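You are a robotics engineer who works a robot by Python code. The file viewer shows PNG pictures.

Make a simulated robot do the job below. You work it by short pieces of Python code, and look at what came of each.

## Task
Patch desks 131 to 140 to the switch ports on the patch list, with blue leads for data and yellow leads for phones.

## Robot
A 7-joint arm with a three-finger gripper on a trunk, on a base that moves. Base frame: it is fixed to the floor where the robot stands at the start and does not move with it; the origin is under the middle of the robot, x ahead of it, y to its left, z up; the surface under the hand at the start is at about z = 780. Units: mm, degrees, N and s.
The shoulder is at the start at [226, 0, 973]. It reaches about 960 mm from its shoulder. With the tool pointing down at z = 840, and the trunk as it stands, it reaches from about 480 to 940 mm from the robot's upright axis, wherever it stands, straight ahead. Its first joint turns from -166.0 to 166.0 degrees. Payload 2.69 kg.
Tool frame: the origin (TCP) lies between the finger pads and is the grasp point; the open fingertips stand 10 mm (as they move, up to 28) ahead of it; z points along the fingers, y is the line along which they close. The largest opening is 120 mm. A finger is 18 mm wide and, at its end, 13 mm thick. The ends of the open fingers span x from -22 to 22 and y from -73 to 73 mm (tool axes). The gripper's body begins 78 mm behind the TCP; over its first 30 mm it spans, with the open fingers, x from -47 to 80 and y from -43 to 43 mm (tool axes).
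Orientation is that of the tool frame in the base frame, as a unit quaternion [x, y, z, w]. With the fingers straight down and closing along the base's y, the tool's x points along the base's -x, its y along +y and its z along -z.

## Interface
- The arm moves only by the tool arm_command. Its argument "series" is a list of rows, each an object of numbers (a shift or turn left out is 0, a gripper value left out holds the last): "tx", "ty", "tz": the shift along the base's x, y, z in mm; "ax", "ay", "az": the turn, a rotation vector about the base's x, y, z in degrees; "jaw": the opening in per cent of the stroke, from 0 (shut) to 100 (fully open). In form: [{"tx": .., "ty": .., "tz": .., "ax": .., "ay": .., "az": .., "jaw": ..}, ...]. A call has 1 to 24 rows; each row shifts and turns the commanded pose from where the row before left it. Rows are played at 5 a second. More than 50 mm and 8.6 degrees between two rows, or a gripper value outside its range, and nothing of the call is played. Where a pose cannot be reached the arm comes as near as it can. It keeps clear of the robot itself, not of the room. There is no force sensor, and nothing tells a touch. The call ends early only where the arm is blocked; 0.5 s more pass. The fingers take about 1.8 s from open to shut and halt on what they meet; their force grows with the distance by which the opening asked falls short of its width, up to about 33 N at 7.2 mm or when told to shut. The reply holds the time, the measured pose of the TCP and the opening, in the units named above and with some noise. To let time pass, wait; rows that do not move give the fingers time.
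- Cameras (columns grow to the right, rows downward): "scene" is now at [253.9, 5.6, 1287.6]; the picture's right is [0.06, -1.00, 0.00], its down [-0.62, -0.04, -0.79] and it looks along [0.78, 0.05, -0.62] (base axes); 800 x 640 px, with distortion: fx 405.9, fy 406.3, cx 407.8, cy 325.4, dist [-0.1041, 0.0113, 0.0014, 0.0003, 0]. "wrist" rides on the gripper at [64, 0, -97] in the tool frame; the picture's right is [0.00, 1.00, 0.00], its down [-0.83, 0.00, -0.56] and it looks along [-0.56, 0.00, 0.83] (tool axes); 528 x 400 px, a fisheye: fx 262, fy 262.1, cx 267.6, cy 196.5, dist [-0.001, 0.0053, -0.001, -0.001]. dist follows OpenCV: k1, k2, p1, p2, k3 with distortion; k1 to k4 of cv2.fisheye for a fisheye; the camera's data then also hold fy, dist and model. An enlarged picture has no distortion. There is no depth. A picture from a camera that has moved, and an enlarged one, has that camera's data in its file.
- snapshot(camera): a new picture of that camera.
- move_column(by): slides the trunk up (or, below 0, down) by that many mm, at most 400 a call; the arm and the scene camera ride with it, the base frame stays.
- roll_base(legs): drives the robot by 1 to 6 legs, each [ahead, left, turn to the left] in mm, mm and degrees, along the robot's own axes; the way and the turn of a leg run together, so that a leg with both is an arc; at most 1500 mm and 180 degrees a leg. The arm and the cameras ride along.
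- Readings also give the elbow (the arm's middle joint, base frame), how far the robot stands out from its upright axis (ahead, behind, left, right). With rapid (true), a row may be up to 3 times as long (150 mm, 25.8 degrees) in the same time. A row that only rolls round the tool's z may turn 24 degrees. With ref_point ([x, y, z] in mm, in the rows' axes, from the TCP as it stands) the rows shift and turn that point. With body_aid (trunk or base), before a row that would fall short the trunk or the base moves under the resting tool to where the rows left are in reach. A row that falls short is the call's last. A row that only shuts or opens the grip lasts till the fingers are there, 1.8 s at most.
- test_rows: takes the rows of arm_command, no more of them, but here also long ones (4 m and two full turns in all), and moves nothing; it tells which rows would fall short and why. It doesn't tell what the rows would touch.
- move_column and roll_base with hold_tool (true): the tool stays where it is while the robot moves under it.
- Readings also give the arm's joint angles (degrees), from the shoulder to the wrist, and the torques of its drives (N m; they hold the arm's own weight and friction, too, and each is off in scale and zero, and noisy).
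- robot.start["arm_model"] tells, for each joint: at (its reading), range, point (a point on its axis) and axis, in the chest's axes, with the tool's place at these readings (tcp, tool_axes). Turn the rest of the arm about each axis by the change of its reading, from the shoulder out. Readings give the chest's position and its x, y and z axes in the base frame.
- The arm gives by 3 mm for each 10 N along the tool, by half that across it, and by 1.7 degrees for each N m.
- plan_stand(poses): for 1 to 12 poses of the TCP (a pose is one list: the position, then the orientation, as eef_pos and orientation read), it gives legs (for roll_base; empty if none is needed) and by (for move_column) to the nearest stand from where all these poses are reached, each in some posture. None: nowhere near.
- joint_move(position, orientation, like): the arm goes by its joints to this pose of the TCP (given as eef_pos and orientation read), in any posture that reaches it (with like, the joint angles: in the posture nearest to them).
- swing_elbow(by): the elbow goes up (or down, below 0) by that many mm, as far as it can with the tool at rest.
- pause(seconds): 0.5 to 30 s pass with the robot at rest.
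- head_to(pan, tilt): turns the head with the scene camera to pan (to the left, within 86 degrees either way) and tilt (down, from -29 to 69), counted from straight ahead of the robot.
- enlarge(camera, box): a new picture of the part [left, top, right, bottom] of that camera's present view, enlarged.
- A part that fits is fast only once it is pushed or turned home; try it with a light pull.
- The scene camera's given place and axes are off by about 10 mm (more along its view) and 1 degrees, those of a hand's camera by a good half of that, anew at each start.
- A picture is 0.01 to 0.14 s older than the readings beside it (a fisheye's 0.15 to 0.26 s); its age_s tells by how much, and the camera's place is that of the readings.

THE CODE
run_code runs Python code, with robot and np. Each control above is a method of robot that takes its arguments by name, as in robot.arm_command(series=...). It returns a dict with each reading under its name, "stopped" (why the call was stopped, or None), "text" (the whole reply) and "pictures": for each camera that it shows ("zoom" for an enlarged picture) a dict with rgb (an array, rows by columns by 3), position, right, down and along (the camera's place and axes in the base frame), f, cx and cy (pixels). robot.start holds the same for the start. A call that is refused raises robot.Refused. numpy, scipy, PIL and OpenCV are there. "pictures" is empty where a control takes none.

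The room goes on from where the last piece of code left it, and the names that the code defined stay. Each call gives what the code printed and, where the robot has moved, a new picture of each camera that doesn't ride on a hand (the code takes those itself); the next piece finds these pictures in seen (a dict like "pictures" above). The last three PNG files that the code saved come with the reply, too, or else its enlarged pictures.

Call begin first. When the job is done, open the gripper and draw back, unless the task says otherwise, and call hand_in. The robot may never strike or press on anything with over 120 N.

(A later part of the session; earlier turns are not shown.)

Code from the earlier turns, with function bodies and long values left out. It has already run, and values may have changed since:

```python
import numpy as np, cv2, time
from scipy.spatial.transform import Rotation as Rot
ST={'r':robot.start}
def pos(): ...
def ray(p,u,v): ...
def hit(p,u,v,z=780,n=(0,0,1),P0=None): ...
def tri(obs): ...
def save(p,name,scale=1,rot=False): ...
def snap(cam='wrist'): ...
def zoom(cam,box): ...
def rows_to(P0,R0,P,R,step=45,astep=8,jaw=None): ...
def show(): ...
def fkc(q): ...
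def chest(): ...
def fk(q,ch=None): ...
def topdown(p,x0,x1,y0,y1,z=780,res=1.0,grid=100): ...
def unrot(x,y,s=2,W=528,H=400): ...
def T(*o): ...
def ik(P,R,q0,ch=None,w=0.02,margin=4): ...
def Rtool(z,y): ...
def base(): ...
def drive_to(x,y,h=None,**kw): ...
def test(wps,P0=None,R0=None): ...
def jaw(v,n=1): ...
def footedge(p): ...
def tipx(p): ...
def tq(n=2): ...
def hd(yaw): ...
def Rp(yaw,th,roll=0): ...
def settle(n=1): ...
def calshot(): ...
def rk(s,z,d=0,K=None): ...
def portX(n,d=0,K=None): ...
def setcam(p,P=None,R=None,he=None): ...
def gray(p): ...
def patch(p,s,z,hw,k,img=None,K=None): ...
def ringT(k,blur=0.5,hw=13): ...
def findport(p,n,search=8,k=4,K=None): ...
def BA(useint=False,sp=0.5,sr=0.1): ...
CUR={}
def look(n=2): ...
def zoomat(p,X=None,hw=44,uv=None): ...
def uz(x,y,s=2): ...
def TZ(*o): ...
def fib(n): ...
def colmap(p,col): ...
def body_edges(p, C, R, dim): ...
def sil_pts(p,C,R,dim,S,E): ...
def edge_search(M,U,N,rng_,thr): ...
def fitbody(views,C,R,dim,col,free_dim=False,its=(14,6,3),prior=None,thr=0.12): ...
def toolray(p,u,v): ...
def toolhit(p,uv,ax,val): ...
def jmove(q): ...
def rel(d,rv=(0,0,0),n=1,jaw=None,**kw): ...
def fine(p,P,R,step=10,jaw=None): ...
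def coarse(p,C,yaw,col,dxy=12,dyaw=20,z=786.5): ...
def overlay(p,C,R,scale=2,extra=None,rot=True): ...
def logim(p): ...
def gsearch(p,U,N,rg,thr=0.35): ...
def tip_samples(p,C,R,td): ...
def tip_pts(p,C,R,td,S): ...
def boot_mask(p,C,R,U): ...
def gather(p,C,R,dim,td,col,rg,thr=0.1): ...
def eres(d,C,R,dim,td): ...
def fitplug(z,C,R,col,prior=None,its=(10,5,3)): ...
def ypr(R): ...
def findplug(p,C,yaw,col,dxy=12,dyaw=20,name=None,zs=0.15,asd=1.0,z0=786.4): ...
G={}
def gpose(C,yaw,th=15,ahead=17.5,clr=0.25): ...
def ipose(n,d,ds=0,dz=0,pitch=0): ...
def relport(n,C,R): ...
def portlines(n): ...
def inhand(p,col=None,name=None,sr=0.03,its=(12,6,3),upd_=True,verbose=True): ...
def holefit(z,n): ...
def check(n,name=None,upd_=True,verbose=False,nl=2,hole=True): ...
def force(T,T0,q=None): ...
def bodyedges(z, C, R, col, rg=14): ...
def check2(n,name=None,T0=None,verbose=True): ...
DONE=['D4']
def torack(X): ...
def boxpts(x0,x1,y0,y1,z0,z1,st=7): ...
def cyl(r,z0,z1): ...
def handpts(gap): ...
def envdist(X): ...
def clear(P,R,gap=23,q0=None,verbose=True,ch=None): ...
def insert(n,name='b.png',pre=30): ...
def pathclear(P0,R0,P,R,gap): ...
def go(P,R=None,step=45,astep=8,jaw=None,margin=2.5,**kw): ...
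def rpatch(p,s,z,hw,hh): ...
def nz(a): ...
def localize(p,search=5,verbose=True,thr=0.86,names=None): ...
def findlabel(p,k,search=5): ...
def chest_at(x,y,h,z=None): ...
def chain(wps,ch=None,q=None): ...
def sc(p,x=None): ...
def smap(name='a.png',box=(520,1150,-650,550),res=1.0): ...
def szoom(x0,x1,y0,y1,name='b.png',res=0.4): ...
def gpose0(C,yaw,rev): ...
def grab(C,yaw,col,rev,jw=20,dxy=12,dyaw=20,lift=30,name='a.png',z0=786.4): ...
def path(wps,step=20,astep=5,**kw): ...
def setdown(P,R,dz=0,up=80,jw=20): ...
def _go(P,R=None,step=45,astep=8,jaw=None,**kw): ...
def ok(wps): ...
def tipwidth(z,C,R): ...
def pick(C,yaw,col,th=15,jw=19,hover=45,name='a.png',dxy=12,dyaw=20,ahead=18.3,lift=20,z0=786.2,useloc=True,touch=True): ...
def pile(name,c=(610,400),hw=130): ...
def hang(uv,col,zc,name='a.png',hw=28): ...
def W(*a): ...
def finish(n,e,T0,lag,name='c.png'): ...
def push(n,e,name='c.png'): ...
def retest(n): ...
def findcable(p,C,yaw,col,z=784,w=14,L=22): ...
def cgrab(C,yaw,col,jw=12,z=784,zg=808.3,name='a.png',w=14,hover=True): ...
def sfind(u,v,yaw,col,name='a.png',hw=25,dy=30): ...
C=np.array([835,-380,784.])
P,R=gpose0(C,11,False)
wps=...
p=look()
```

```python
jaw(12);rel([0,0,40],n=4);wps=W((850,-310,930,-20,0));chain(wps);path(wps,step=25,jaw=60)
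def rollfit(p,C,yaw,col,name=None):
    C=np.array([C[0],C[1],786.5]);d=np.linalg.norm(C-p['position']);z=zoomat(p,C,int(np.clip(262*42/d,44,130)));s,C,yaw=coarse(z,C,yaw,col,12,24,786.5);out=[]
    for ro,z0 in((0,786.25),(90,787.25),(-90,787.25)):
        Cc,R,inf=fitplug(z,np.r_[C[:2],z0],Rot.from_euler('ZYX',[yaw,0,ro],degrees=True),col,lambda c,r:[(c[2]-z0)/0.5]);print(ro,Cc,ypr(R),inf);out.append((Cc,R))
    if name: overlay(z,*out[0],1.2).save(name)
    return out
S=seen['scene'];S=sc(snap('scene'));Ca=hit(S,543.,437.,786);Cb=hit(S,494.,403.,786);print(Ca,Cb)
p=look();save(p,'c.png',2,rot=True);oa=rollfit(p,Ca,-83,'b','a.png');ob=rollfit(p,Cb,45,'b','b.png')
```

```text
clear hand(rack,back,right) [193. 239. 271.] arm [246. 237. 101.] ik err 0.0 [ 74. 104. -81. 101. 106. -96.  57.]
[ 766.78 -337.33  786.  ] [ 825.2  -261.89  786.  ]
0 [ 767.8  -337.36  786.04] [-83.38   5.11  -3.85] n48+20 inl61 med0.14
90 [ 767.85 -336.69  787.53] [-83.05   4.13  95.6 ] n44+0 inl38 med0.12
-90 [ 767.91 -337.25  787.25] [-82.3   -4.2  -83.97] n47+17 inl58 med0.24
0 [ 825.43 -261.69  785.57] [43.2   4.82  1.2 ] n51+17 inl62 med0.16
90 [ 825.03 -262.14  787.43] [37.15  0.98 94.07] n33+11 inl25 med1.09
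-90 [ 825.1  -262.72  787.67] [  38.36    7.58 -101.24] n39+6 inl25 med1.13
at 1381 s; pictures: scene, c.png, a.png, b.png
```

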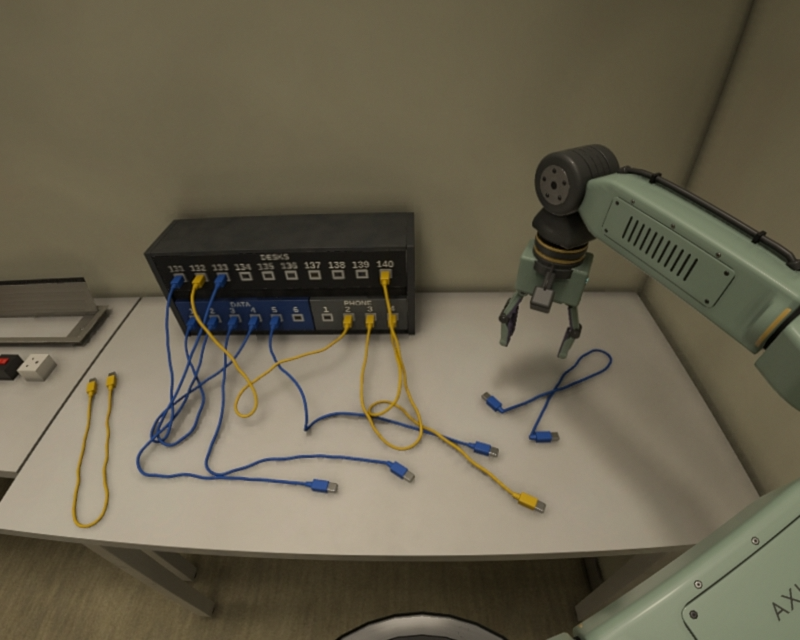

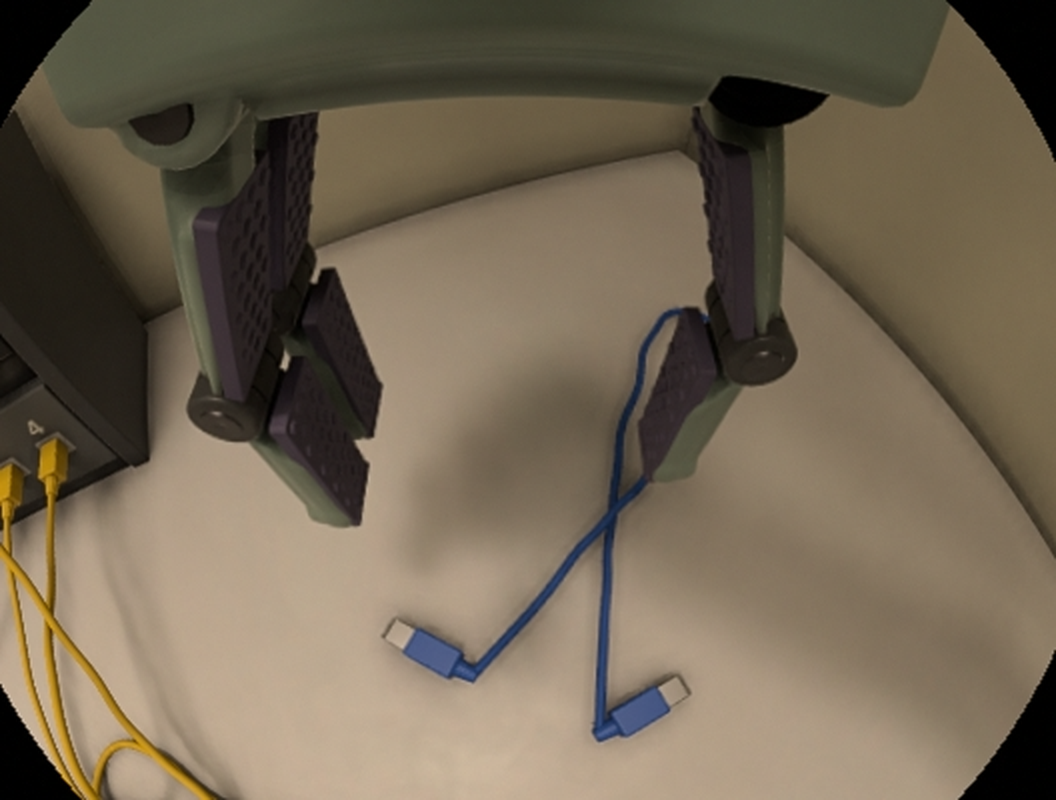

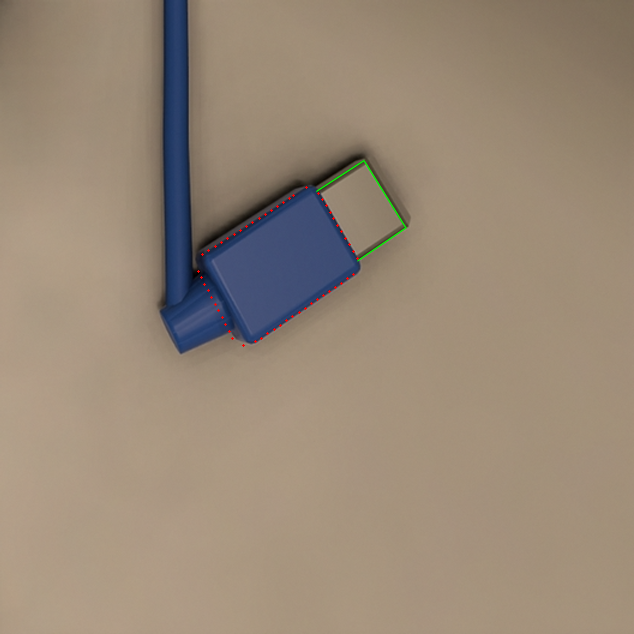

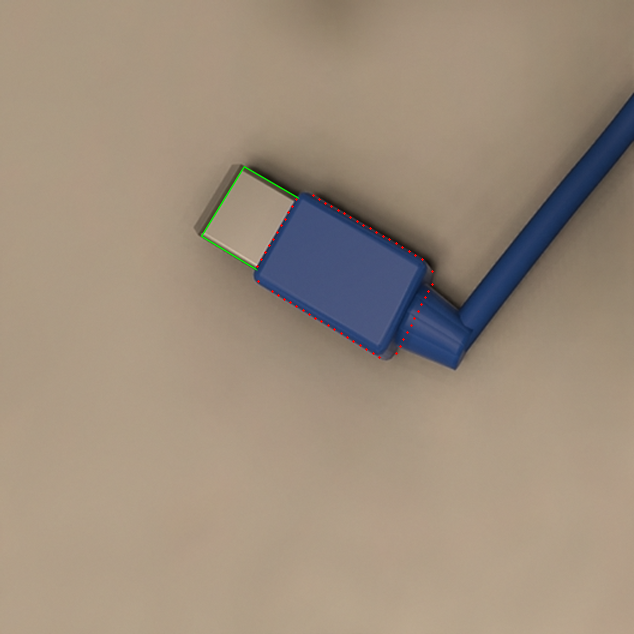

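```python
C,yaw=ob[0][0],43.2;Pg,Rg=gpose(C,yaw,15,18.3);wps=[(Pg+[0,0,100],Rg),(Pg+[0,0,45],Rg),(Pg,Rg)];chain(wps);assert ok(wps)
path(wps[:1],step=30,astep=8,jaw=19);pick(C,yaw,'b')
```

```text
clear hand(rack,back,right) [206. 292. 284.] arm [280. 319.  73.] ik err 0.0 [ 84.  93. -74. 118. 100. -88.   0.]
clear hand(rack,back,right) [206. 292. 284.] arm [258. 319.  70.] ik err 0.0 [ 85.  89. -80. 121.  94. -84.  -0.]
clear hand(rack,back,right) [206. 292. 284.] arm [246. 319.  71.] ik err 0.0 [ 85.  86. -85. 121.  89. -81.  -0.]
every row is in reach
plug [ 823.29 -261.57  786.26] ypr [43.52 -0.16 -1.52] score 1.76 n58+20 inl78 med0.21
plug [ 823.95 -261.54  786.21] ypr [43.89  0.03  0.17] score 1.76 n71+21 inl78 med0.35
plug [ 823.39 -263.15  786.2 ] ypr [43.56 -3.29 -0.07] score 1.82 n71+21 inl82 med0.30
at grip: err fwd,lat,z [ 0.26  0.01 -0.3 ] read z 812.2 F [-0.46 -0.61 -2.6 ] touched True
gap 14.8
  in hand: moved [-0.56 -0.18 -0.56] [-2.24  1.9  -0.08] tool [-10.19   0.82  29.97] n85+21 tipmed0.18 med0.48
   plug ypr in tool [-2.24  0.26 -0.02]
at 1393 s; pictures: scene, a.png
```

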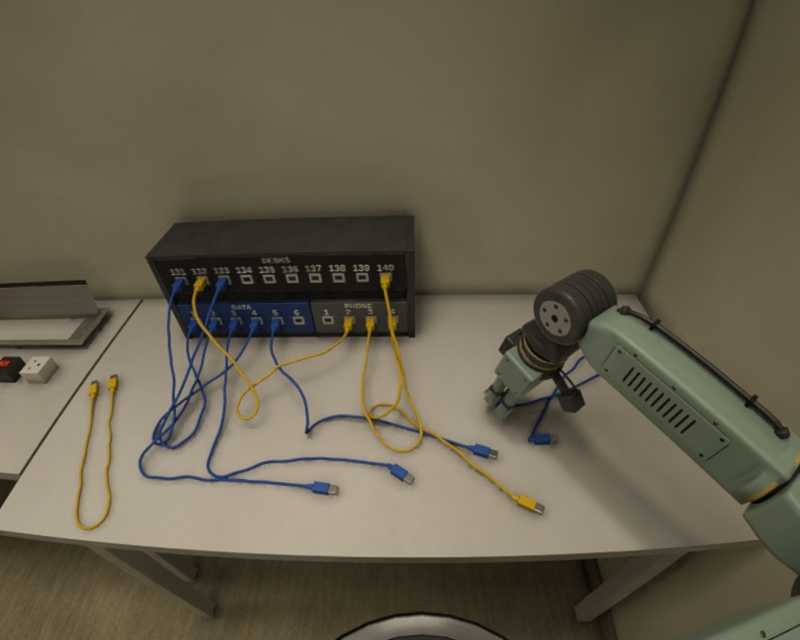

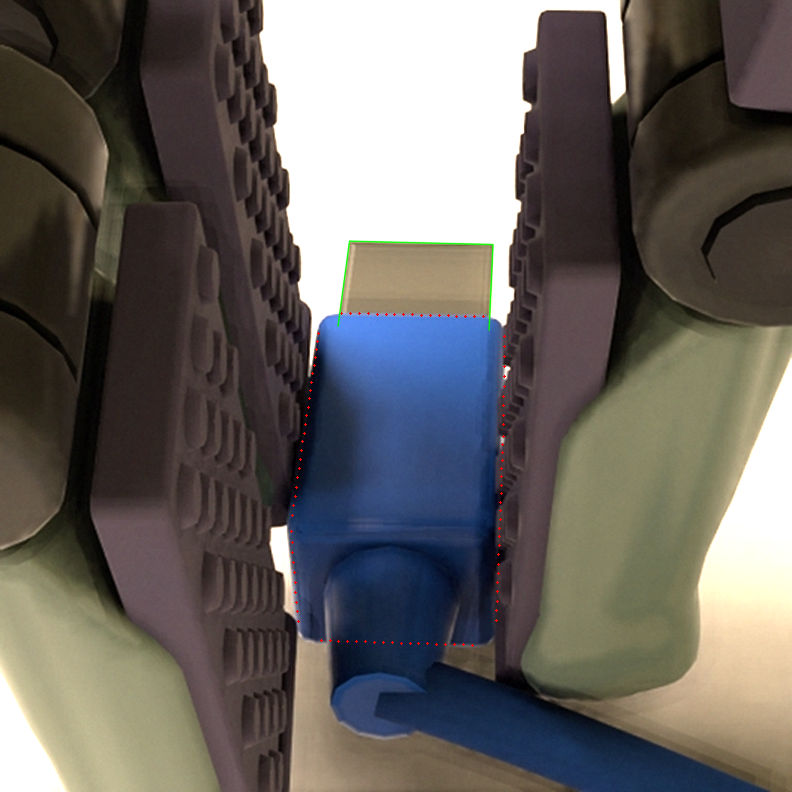

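```python
wps=W((830,-260,930,35,15),(830,-200,1060,20,18),(810,-60,1060,10,18),(800,60,1010,7,16));chain(wps);assert ok(wps);path(wps,step=12,astep=4);p=look();inhand(p,name='a.png');print(ypr(Rp(0,15)*G['r']));save(p,'b.png',2,rot=True)
```

```text
clear hand(rack,back,right) [181. 274. 305.] arm [269. 304.  79.] ik err 0.0 [ 80.  95. -74. 117.  99. -88.  11.]
clear hand(rack,back,right) [154. 272. 374.] arm [335. 314. 114.] ik err 0.0 [ 73. 109. -63. 112. 109. -91.  33.]
clear hand(rack,back,right) [146. 272. 527.] arm [328. 318. 189.] ik err 0.0 [ 56. 120. -68. 113. 110. -87.  61.]
clear hand(rack,back,right) [128. 267. 650.] arm [283. 305. 280.] ik err 0.0 [ 35. 121. -80. 108. 107. -85.  76.]
every row is in reach
  in hand: moved [-0.09  0.06 -0.09] [ 0.36 -0.61  0.02] tool [-10.08   0.88  30.03] n83+21 tipmed0.27 med0.52
[-1.88 -0.35 -0.  ]
at 1405 s; pictures: scene, a.png, b.png
```

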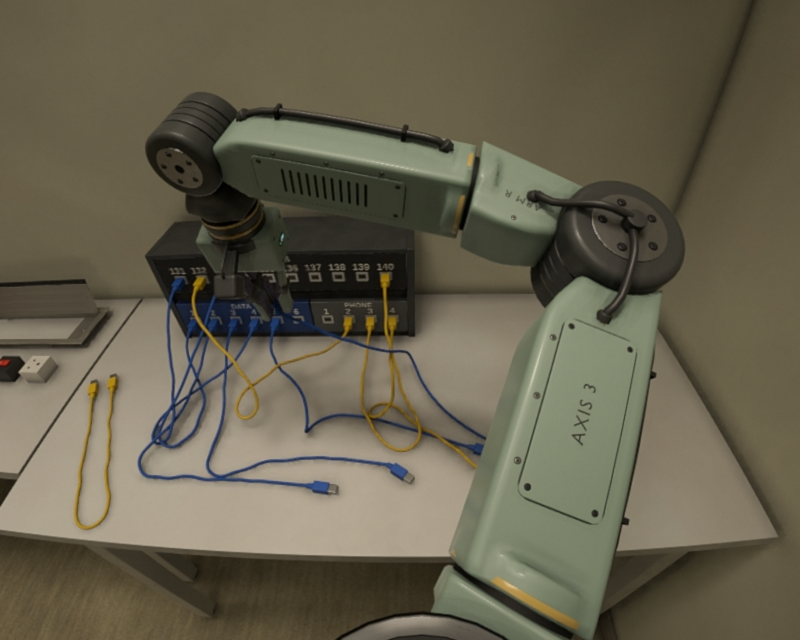

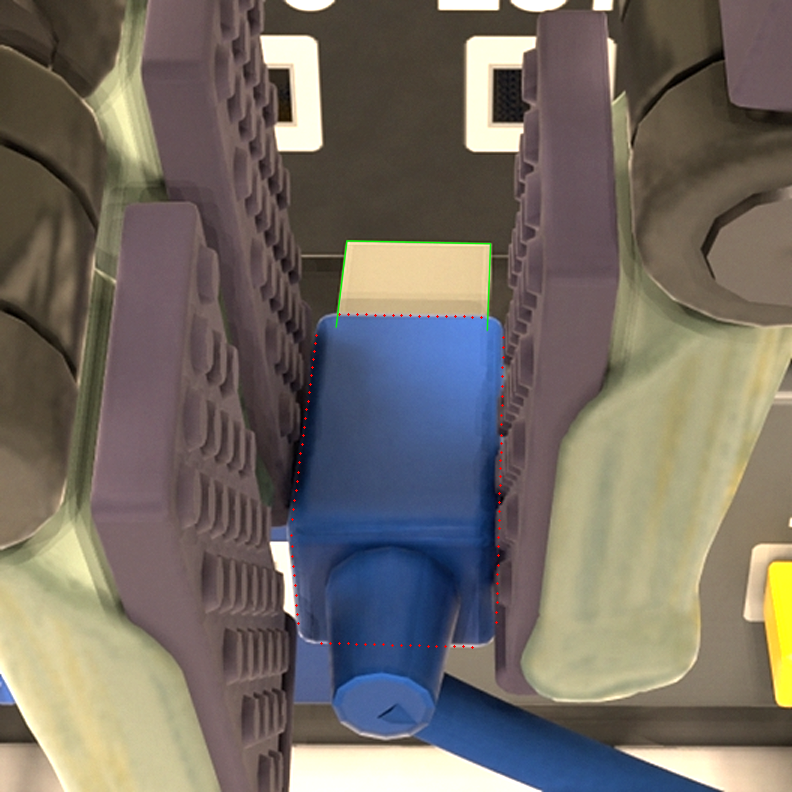

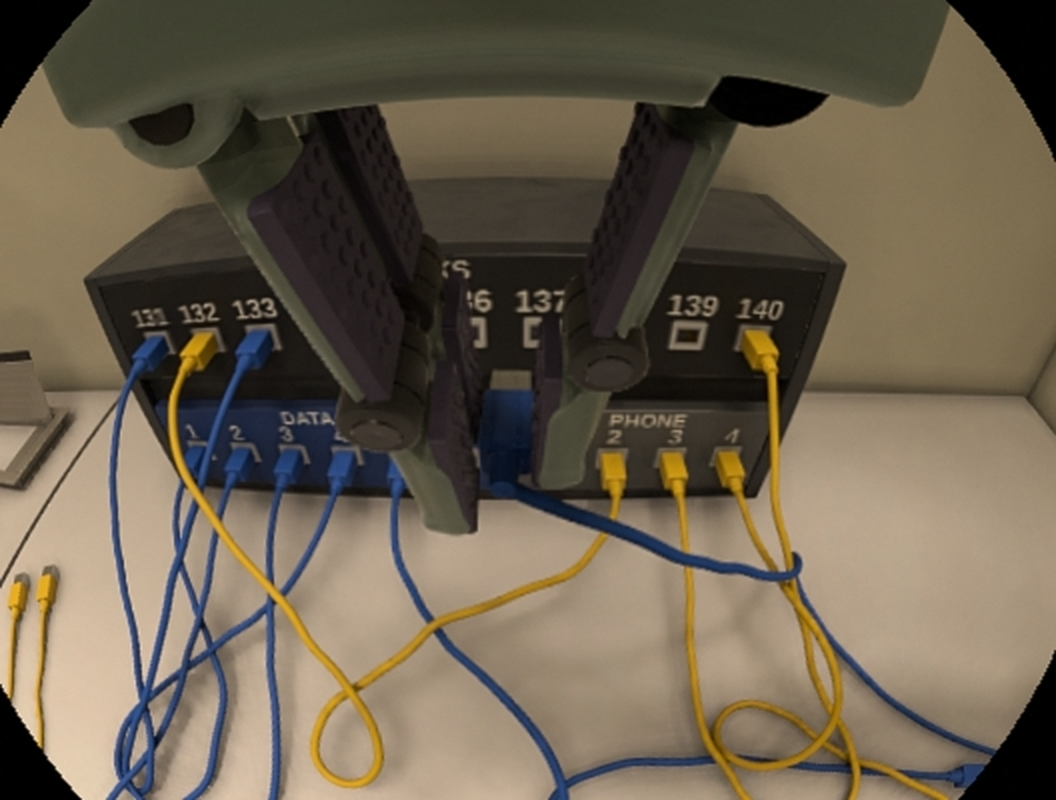

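```python
wps=W((720,50,1020,7,16),(710,80,940,7,16),(790,90,895,7,16));chain(wps);assert ok(wps);path(wps,step=10,astep=4);p=look();save(p,'b.png',2,rot=True)
```

```text
clear hand(rack,back,right) [210. 348. 650.] arm [340. 386. 265.] ik err 0.0 [ 35. 113. -67. 120. 105. -97.  89.]
clear hand(rack,back,right) [215. 354. 681.] arm [297. 362. 290.] ik err 0.0 [ 29. 109. -77. 124.  97. -92.  97.]
clear hand(rack,back,right) [134. 273. 681.] arm [212. 312. 295.] ik err 0.0 [ 28. 104. -86. 114.  89. -87.  87.]
every row is in reach
at 1413 s; pictures: scene, b.png
```

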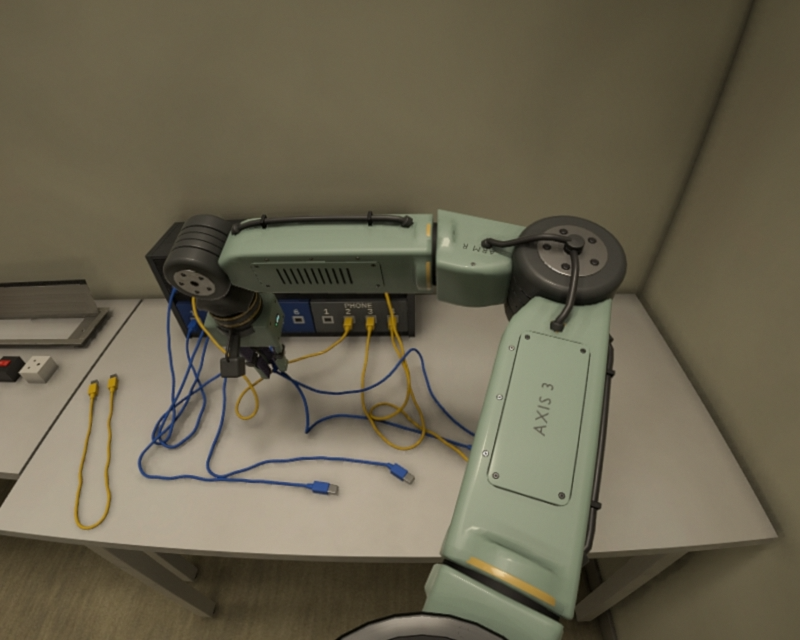

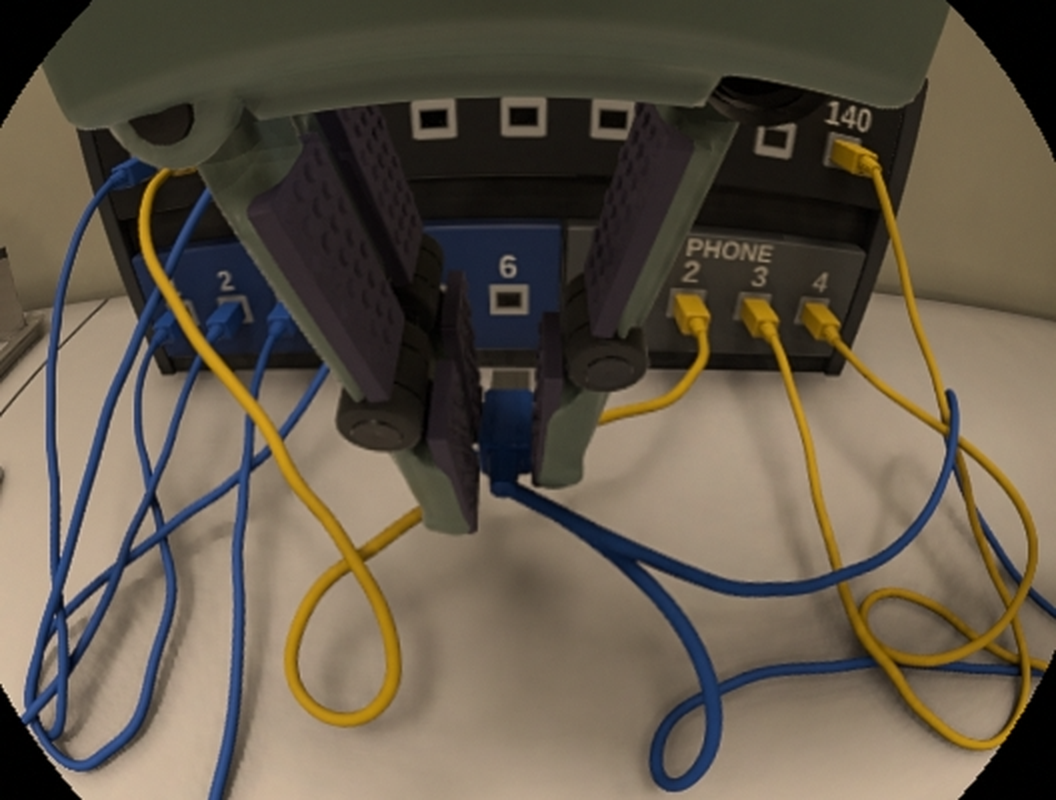

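```python
wps=[ipose('D6',45,dz=25),ipose('D6',35,dz=3)];chain(wps);assert ok(wps);path(wps,step=12);save(look(),'a.png',2,rot=True)
print(insert('D6'));print(DONE)
```

```text
clear hand(rack,back,right) [ 59. 198. 682.] arm [140. 231. 314.] ik err 0.0 [ 24. 102. -89.  99.  88. -85.  74.]
clear hand(rack,back,right) [ 49. 188. 682.] arm [118. 221. 317.] ik err 0.0 [ 23. 100. -91.  98.  86. -83.  73.]
every row is in reach
  in hand: moved [ 0.04 -0.02  0.03] [ 0.15  0.14 -0.01] tool [-10.12   0.87  30.  ] n85+19 tipmed0.16 med0.68
D6 d,s,z [28.14 -0.89 -0.26] ypr [-0.09  0.37 -0.19] tool [-10.12   0.87  30.  ] np 9 hole [nan nan nan] T [ 1.42 29.07  8.21 -1.12 -0.56  0.1 ]
D6 d,s,z [ 5.14 -0.3   0.23] ypr [ 0.31 -0.24 -0.22] tool [-10.06   0.85  30.04] np 11 hole [ 0.29 -0.46  0.14] T [ 1.49 30.08  8.29 -1.02 -0.55  0.16]
D6 d,s,z [ 2.49 -0.13 -0.82] ypr [-0.17  0.18  0.26] tool [-10.05   0.9   30.05] np 11 hole [ 0.3  -0.43  0.08] T [ 1.57 30.49  8.14 -1.14 -0.56  0.18]
D6 d,s,z [ 1.5  -0.15  0.18] ypr [-0.14  0.16  0.27] tool [-10.04   0.86  30.05] np 11 hole [ 0.3  -0.43  0.1 ] T [ 1.55 30.23  8.3  -1.19 -0.53  0.16]
D6 d,s,z [-0.03  0.11  0.23] ypr [-0.13  0.16  0.28] slip [-0.06  0.31] np 11 F [ 0.06  0.17 -0.18]
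D6 d,s,z [-2.2   0.36  0.25] ypr [-0.11  0.08  0.31] slip [-0.04  0.31] np 11 F [ 0.05 -0.3  -0.88]
D6 d,s,z [-3.35  0.17  0.27] ypr [-0.15  0.27  0.27] slip [-0.06  0.32] np 11 F [2.24 0.57 0.16]
D6 d,s,z [-6.56  0.47  0.27] ypr [-0.23  0.17  0.19] slip [-0.04  0.35] np 10 F [3.15 0.47 0.5 ]
D6 d,s,z [-8.2   0.53  0.23] ypr [-0.19  0.43  0.11] slip [-0.07  0.32] np 10 F [8.22 1.72 0.11]
D6 d,s,z [-9.35  0.5   0.21] ypr [-0.18  0.67  0.09] slip [-0.06  0.31] np 10 F [11.79  1.98  0.05]
D6 d,s,z [-12.56   0.47   0.2 ] ypr [-0.2   0.46  0.12] slip [-0.09  0.33] np 10 F [8.89 1.59 0.59]
D6 d,s,z [-13.34   0.44   0.15] ypr [-0.19  0.63  0.05] slip [-0.07  0.35] np 10 F [11.84  2.84  0.4 ]
D6 d,s,z [-13.4    0.48   0.1 ] ypr [-0.2   0.91 -0.04] slip [-0.11  0.33] np 10 F [17.7   4.25 -0.32]
D6 d,s,z [-13.4    0.45   0.27] ypr [-0.3  -0.33  0.17] slip [-0.08  0.32] np 10 F [-3.61  0.34  1.18]
SEATED D6 depth 13.40 pull 3.6 N
True
['D4', 'D1', 'D2', '131', 'D3', '133', 'D5', 'P4', 'P3', '140', 'P2', '132', 'D6']
at 1443 s; pictures: scene, a.png, b.png, c.png
```

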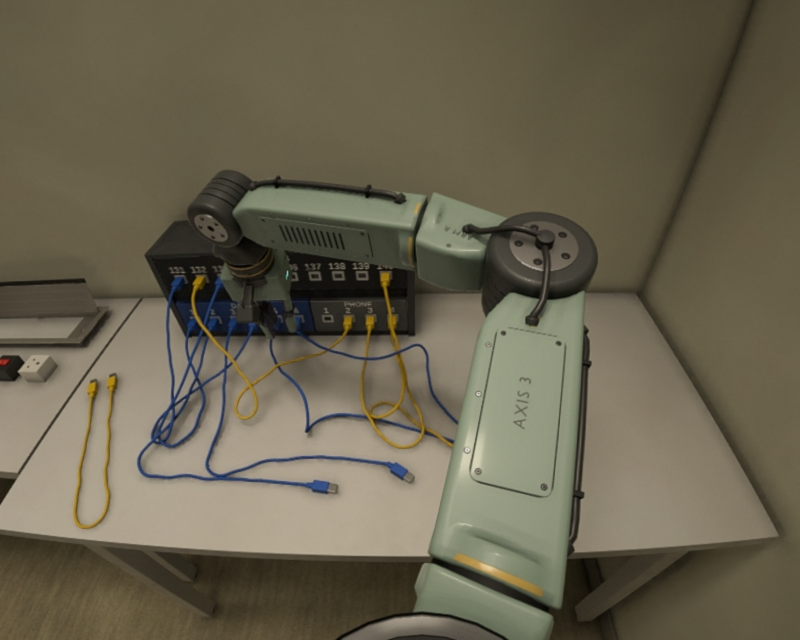

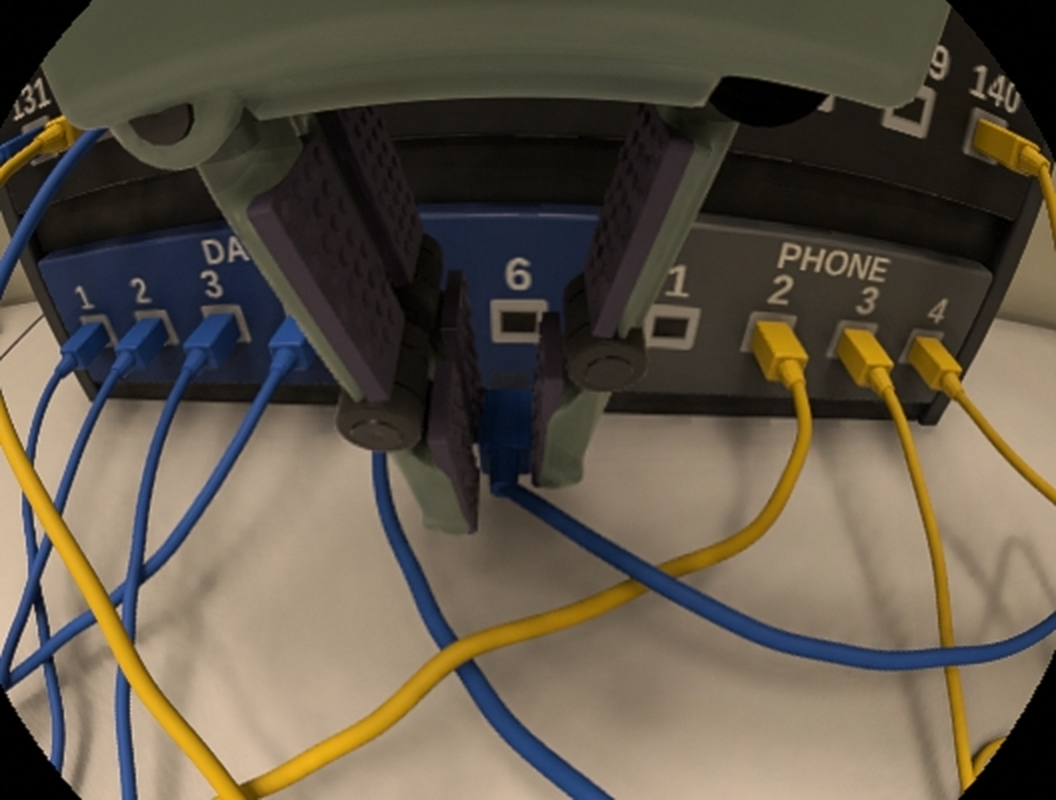

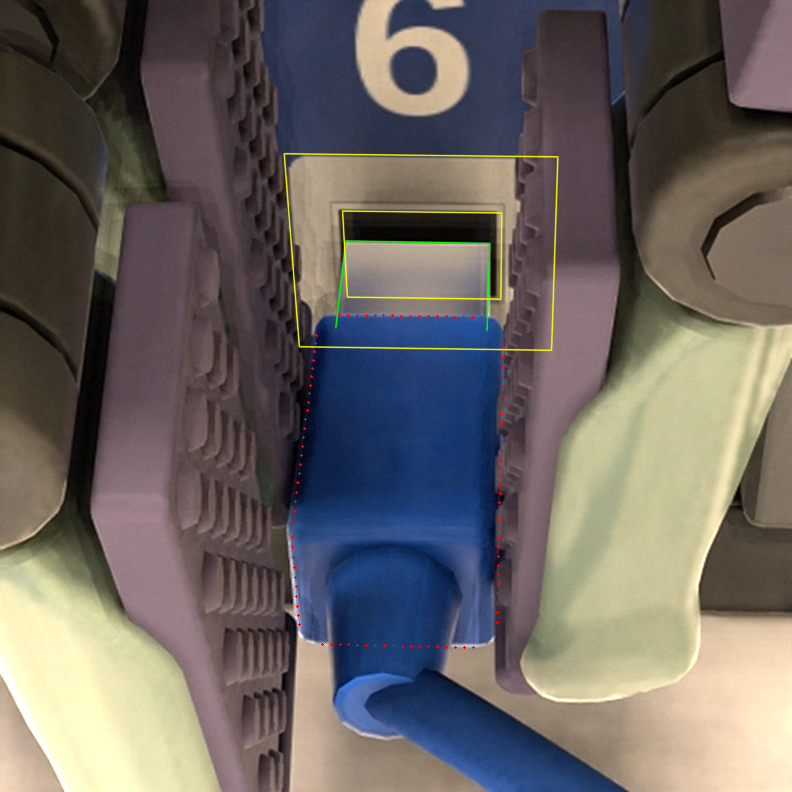

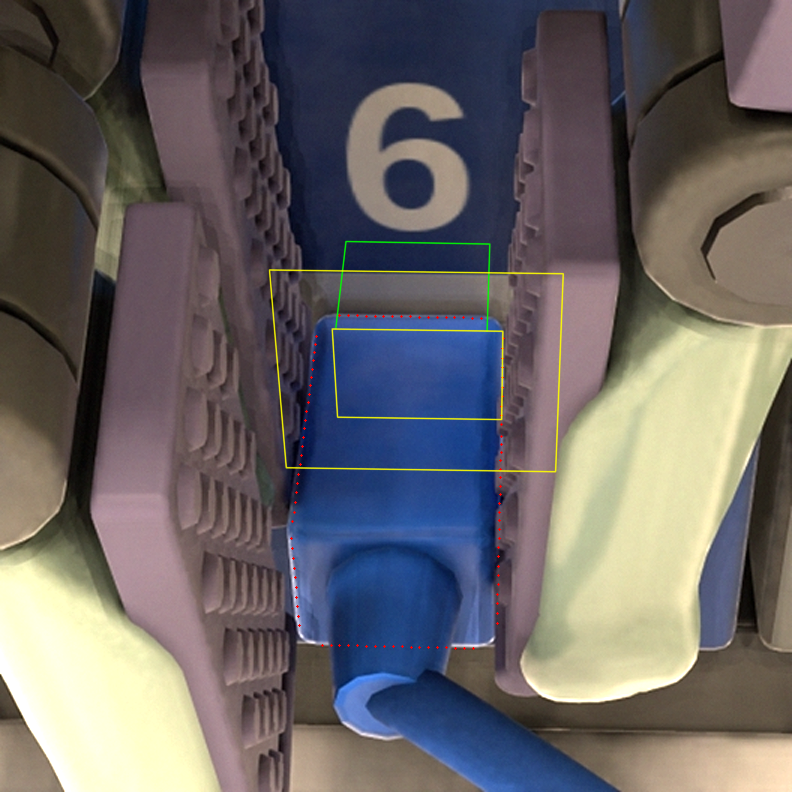

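```python
wps=W((820,60,1020,5,18),(830,-200,1080,0,20),(880,-400,1110,0,25));chain(wps);assert ok(wps);path(wps,step=40)
S=smap('a.png');szoom(620,900,-420,-130,'b.png',0.35)
```

```text
clear hand(rack,back,right) [108. 246. 649.] arm [281. 293. 281.] ik err 0.0 [ 32. 114. -75. 105.  99. -94.  78.]
clear hand(rack,back,right) [158. 265. 391.] arm [349. 323. 122.] ik err 0.0 [  67.  105.  -57.  111.  101. -103.   56.]
clear hand(rack,back,right) [296. 239. 187.] arm [436. 317.  87.] ik err 0.0 [  79.  101.  -55.   93.   94. -101.   24.]
every row is in reach
at 1449 s; pictures: scene, a.png, b.png
```

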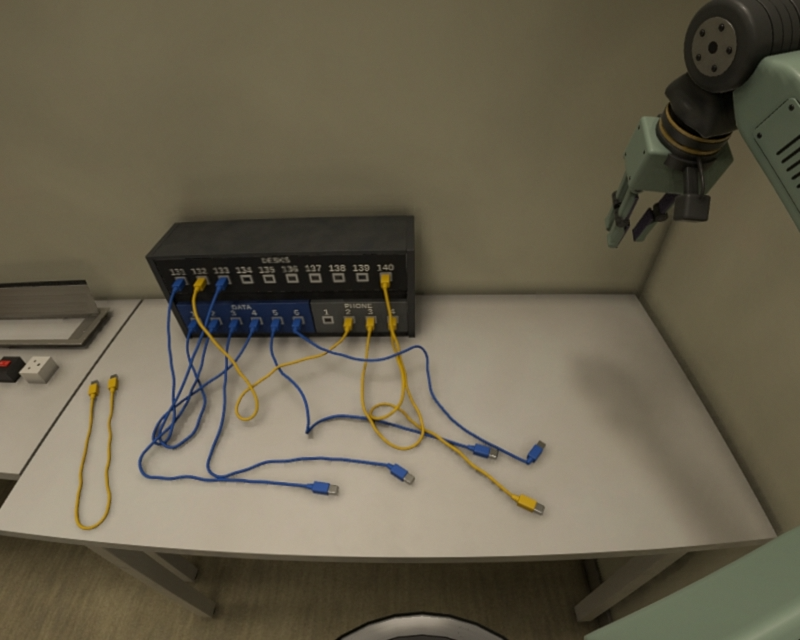

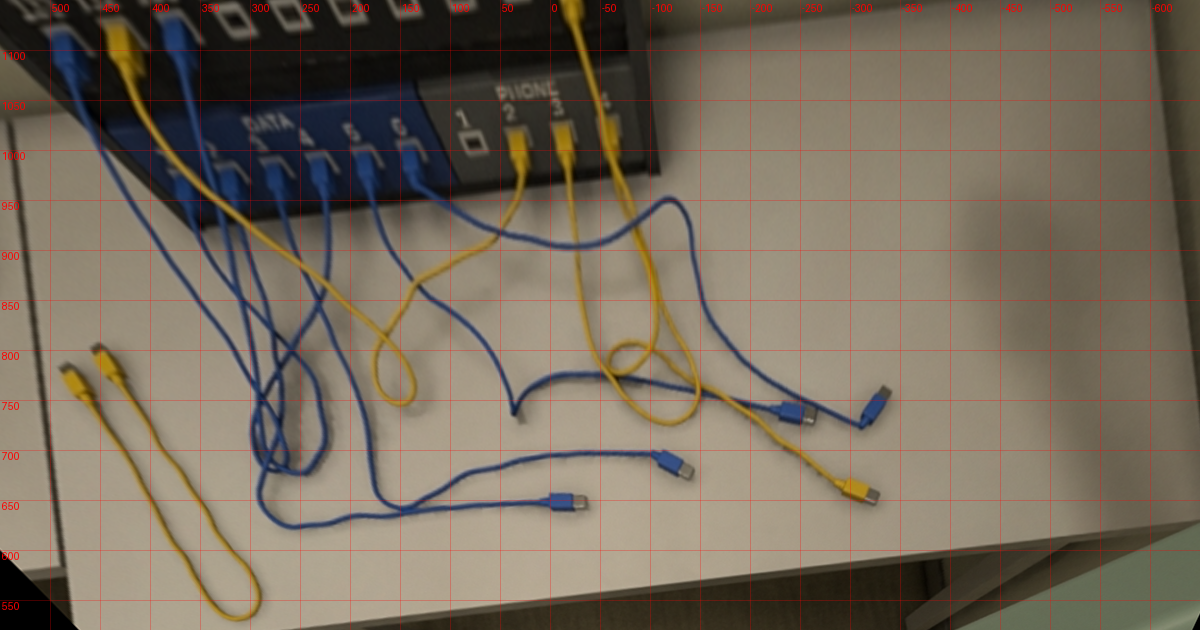

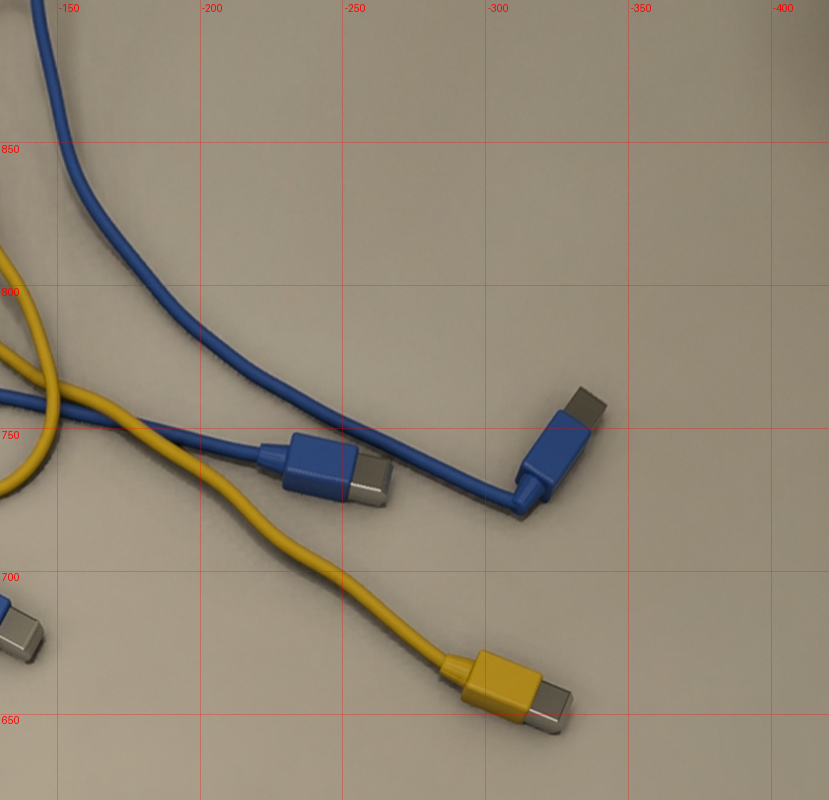

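```python
C,yaw=sfind(537,451,-33,'b',name='b.png');Pg,Rg=gpose(C,yaw,15,18.3);wps=[(Pg+[0,0,130],Rg),(Pg+[0,0,45],Rg),(Pg,Rg)];chain(wps);assert ok(wps)
path(wps[:1],step=35,astep=8,jaw=19);pick(C,yaw,'b')
```

```text
[ 739.24 -323.15  787.29] [-35.09  -0.46  -1.09] n79+21 inl97 med0.13 score 1.762069
clear hand(rack,back,right) [287. 380. 298.] arm [342. 408.  69.] ik err 0.0 [  92.   97.  -67.  135.   96. -100.   86.]
clear hand(rack,back,right) [284. 380. 298.] arm [309. 408.  65.] ik err 0.0 [ 93.  92. -80. 139.  84. -95.  87.]
clear hand(rack,back,right) [284. 380. 298.] arm [299. 408.  64.] ik err 0.0 [ 93.  89. -88. 140.  76. -92.  88.]
every row is in reach
plug [ 741.02 -324.64  786.09] ypr [-34.74  -0.74   0.05] score 1.76 n58+20 inl78 med0.14
plug [ 741.1  -324.79  786.36] ypr [-34.89  -0.85  -1.42] score 1.76 n73+21 inl81 med0.36
plug [ 742.04 -324.46  786.24] ypr [-35.15  -3.62  -2.04] score 1.93 n69+12 inl58 med0.53
at grip: err fwd,lat,z [-1.63  0.03 -0.3 ] read z 813.6 F [ 0.09 -0.76 -6.97] touched True
plug [ 746.3  -327.51  786.25] ypr [-34.59  -2.27   0.12] score 2.00 n66+11 inl45 med0.69
at grip: err fwd,lat,z [-5.57  0.71  2.63] read z 814.9 F [ 1.24 -1.48 -6.61] touched False
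plug [ 747.13 -328.18  786.25] ypr [-34.71  -3.91  -2.11] score 1.93 n69+12 inl64 med0.55
at grip: err fwd,lat,z [-1.46 -0.4  -0.3 ] read z 814.4 F [ 0.05 -0.67 -3.93] touched True
gap 14.6
  in hand: moved [0.07 0.09 0.1 ] [ -0.44 -14.75   0.09] tool [-12.36   1.09  29.97] n88+21 tipmed0.50 med0.60
   plug ypr in tool [ -0.44 -16.7    0.11]
at 1467 s; pictures: scene, b.png, a.png
```

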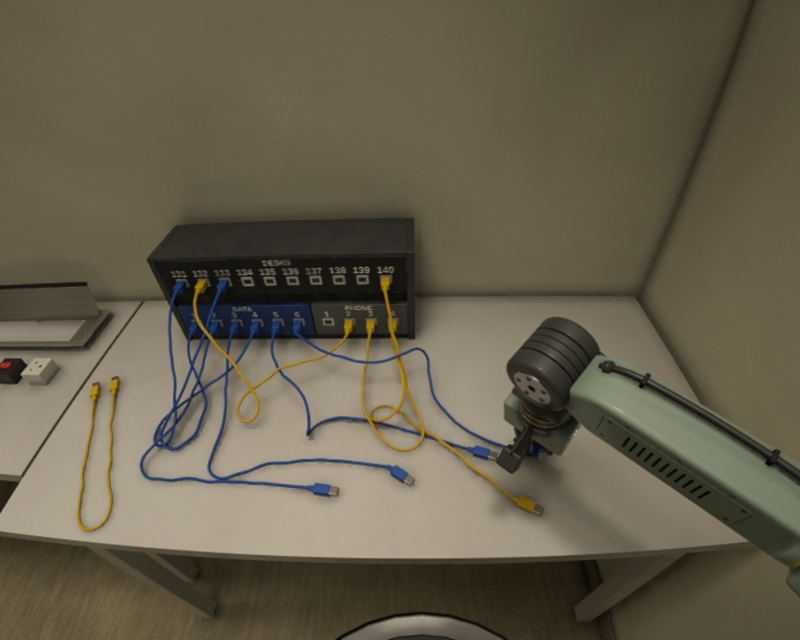

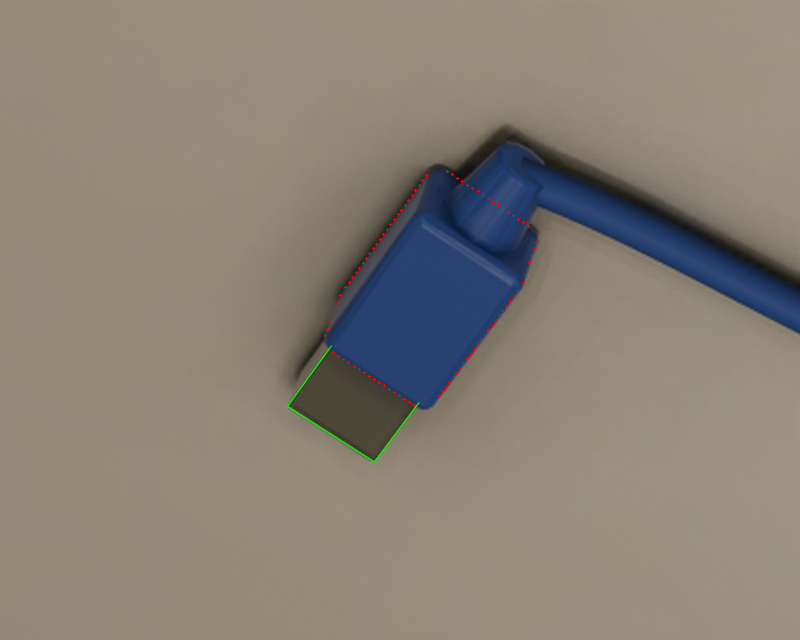

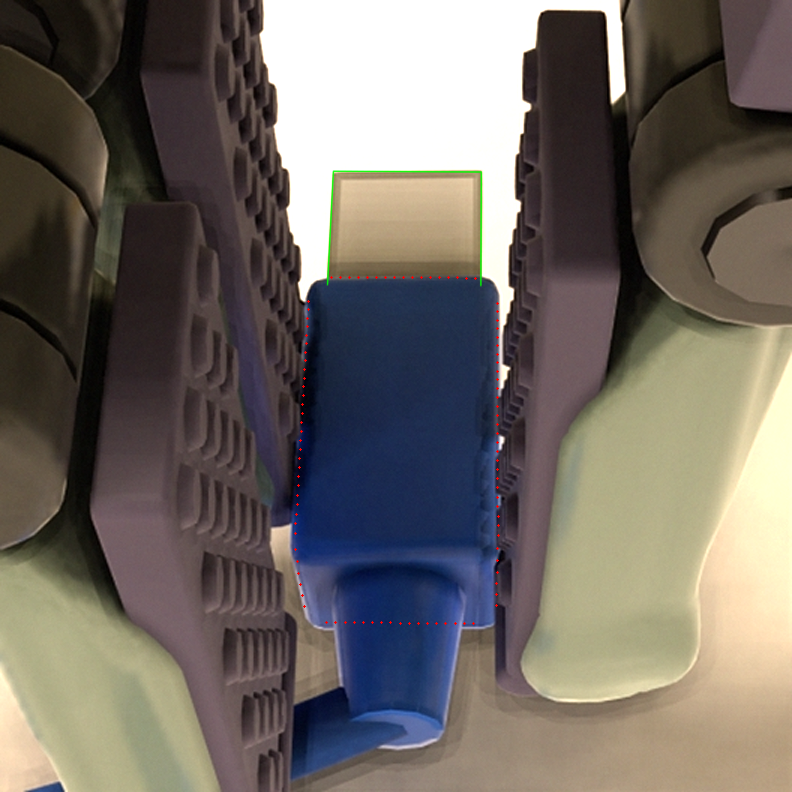

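```python
def lpose(C,yaw,h=0.6):
    Rpl=Rot.from_euler('z',yaw,degrees=True);R=Rpl*G['r'].inv();return np.array([C[0],C[1],786.25+h])-R.apply(G['c']),R
p=look();inhand(p);print(ypr(Rp(0,15)*G['r']))
P,R=lpose((865,-395),-88);print(P,ypr(R))
wps=[(pos()+[30,0,25],Rp(-50,8)),(P+[0,25,30],R),(P+[0,0,14],R),(P,R)];chain(wps);assert ok(wps);path(wps[:3],step=12,astep=5);p=look();save(p,'b.png',2,rot=True)
```

```text
in hand: moved [-0.1  -0.01 -0.04] [-0.01 -0.8   0.  ] tool [-12.27   1.08  30.02] n88+21 tipmed0.46 med0.59
[ -0.45 -17.5    0.11]
[ 863.45 -384.11  817.37] [ 92.43  -2.5  179.98]
clear hand(rack,back,right) [259. 336. 281.] arm [266. 344.  69.] ik err 0.0 [ 87.  92. -83. 127.  88. -95.  97.]
clear hand(rack,back,right) [199. 240. 217.] arm [247. 231.  84.] ik err 0.0 [ 76.  90. -83.  99.  93. -95. 117.]
clear hand(rack,back,right) [220. 243. 193.] arm [264. 234.  81.] ik err 0.0 [ 78.  89. -85.  97.  92. -94. 114.]
clear hand(rack,back,right) [220. 243. 193.] arm [260. 234.  81.] ik err 0.0 [ 78.  88. -86.  97.  91. -93. 113.]
every row is in reach
at 1475 s; pictures: scene, b.png
```

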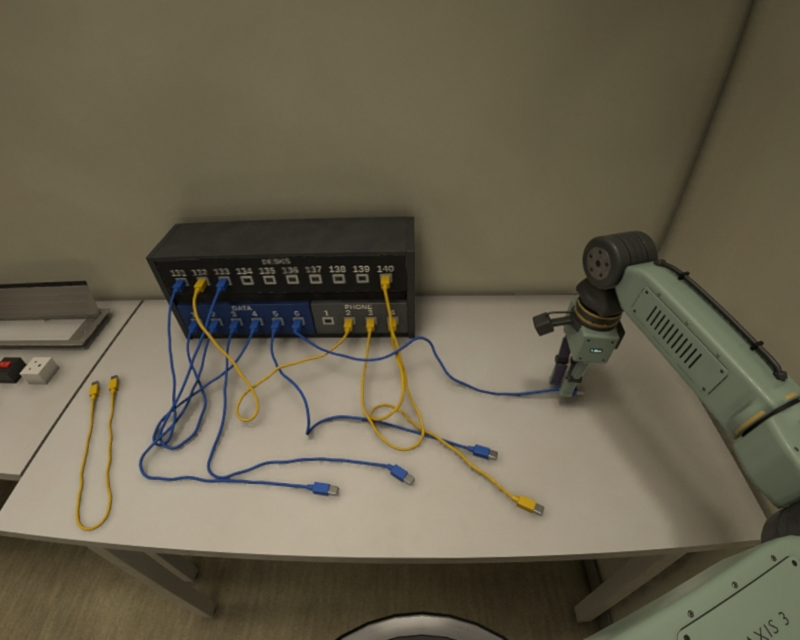

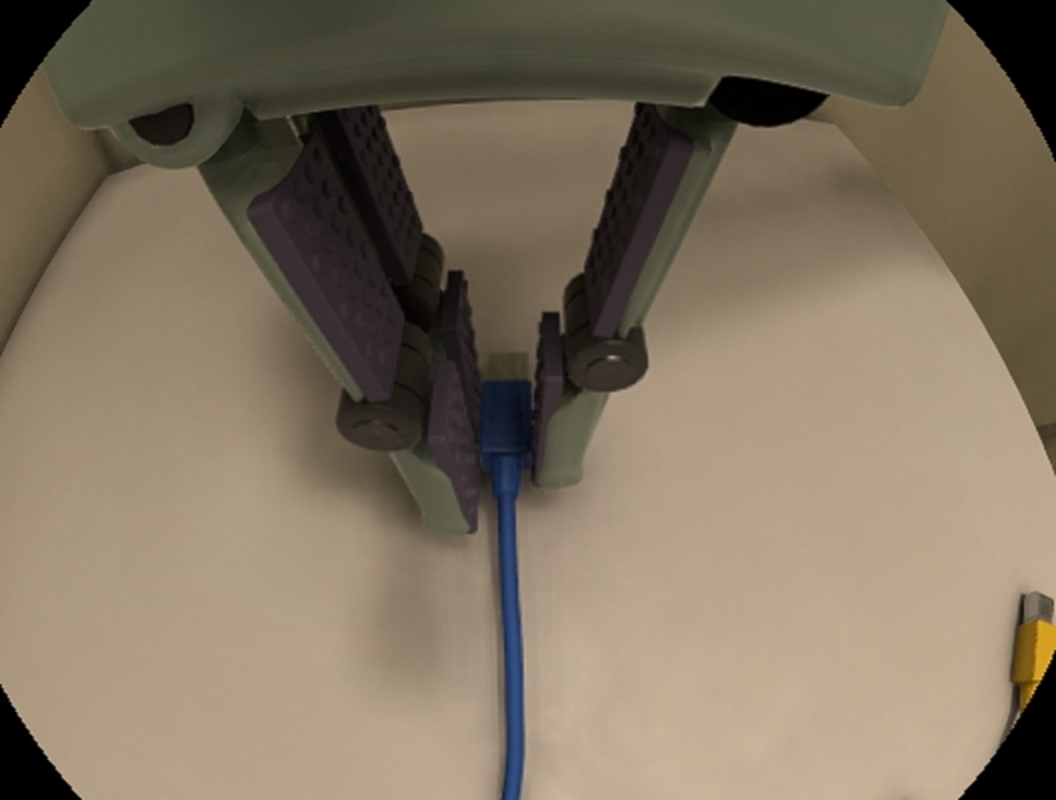

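```python
def lower(P,R,jw=19):
    p=look();fine(p,P+[0,0,4],R,step=5);p=look(3);T0=CUR['T']
    for i in range(8):
        rel([0,0,-1.5]);p=look(2);CUR['C']=p['tcp'];F=force(CUR['T'],T0)
        if F[2]<-1.5 or p['tcp'][2]<P[2]-3: break
    print('down at',p['tcp'],'F',F);jaw(jw);rel([0,0,35],n=4)
lower(P,R);pick(np.array([865,-395,786.]),-88,'b')
```

```text
down at [ 863.3 -384.   816.4] F [-0.32  0.16 -2.49]
plug [ 865.16 -392.29  786.47] ypr [-86.45  -5.77   0.22] score 2.00 n59+20 inl76 med0.24
plug [ 864.33 -392.89  786.65] ypr [-87.02  -6.03  -2.02] score 2.00 n73+21 inl83 med0.55
plug [ 864.84 -392.54  786.21] ypr [-86.57  -5.23  -1.3 ] score 2.00 n73+21 inl92 med0.40
at grip: err fwd,lat,z [ 0.48  0.37 -0.3 ] read z 812.5 F [-2.22  1.55 -4.02] touched True
gap 14.7
  in hand: moved [0.5  0.1  0.48] [-0.6  -2.9   0.03] tool [-11.14   1.1   29.15] n87+21 tipmed0.12 med0.31
   plug ypr in tool [-0.6  -5.52  0.05]
at 1499 s; pictures: scene, a.png
```

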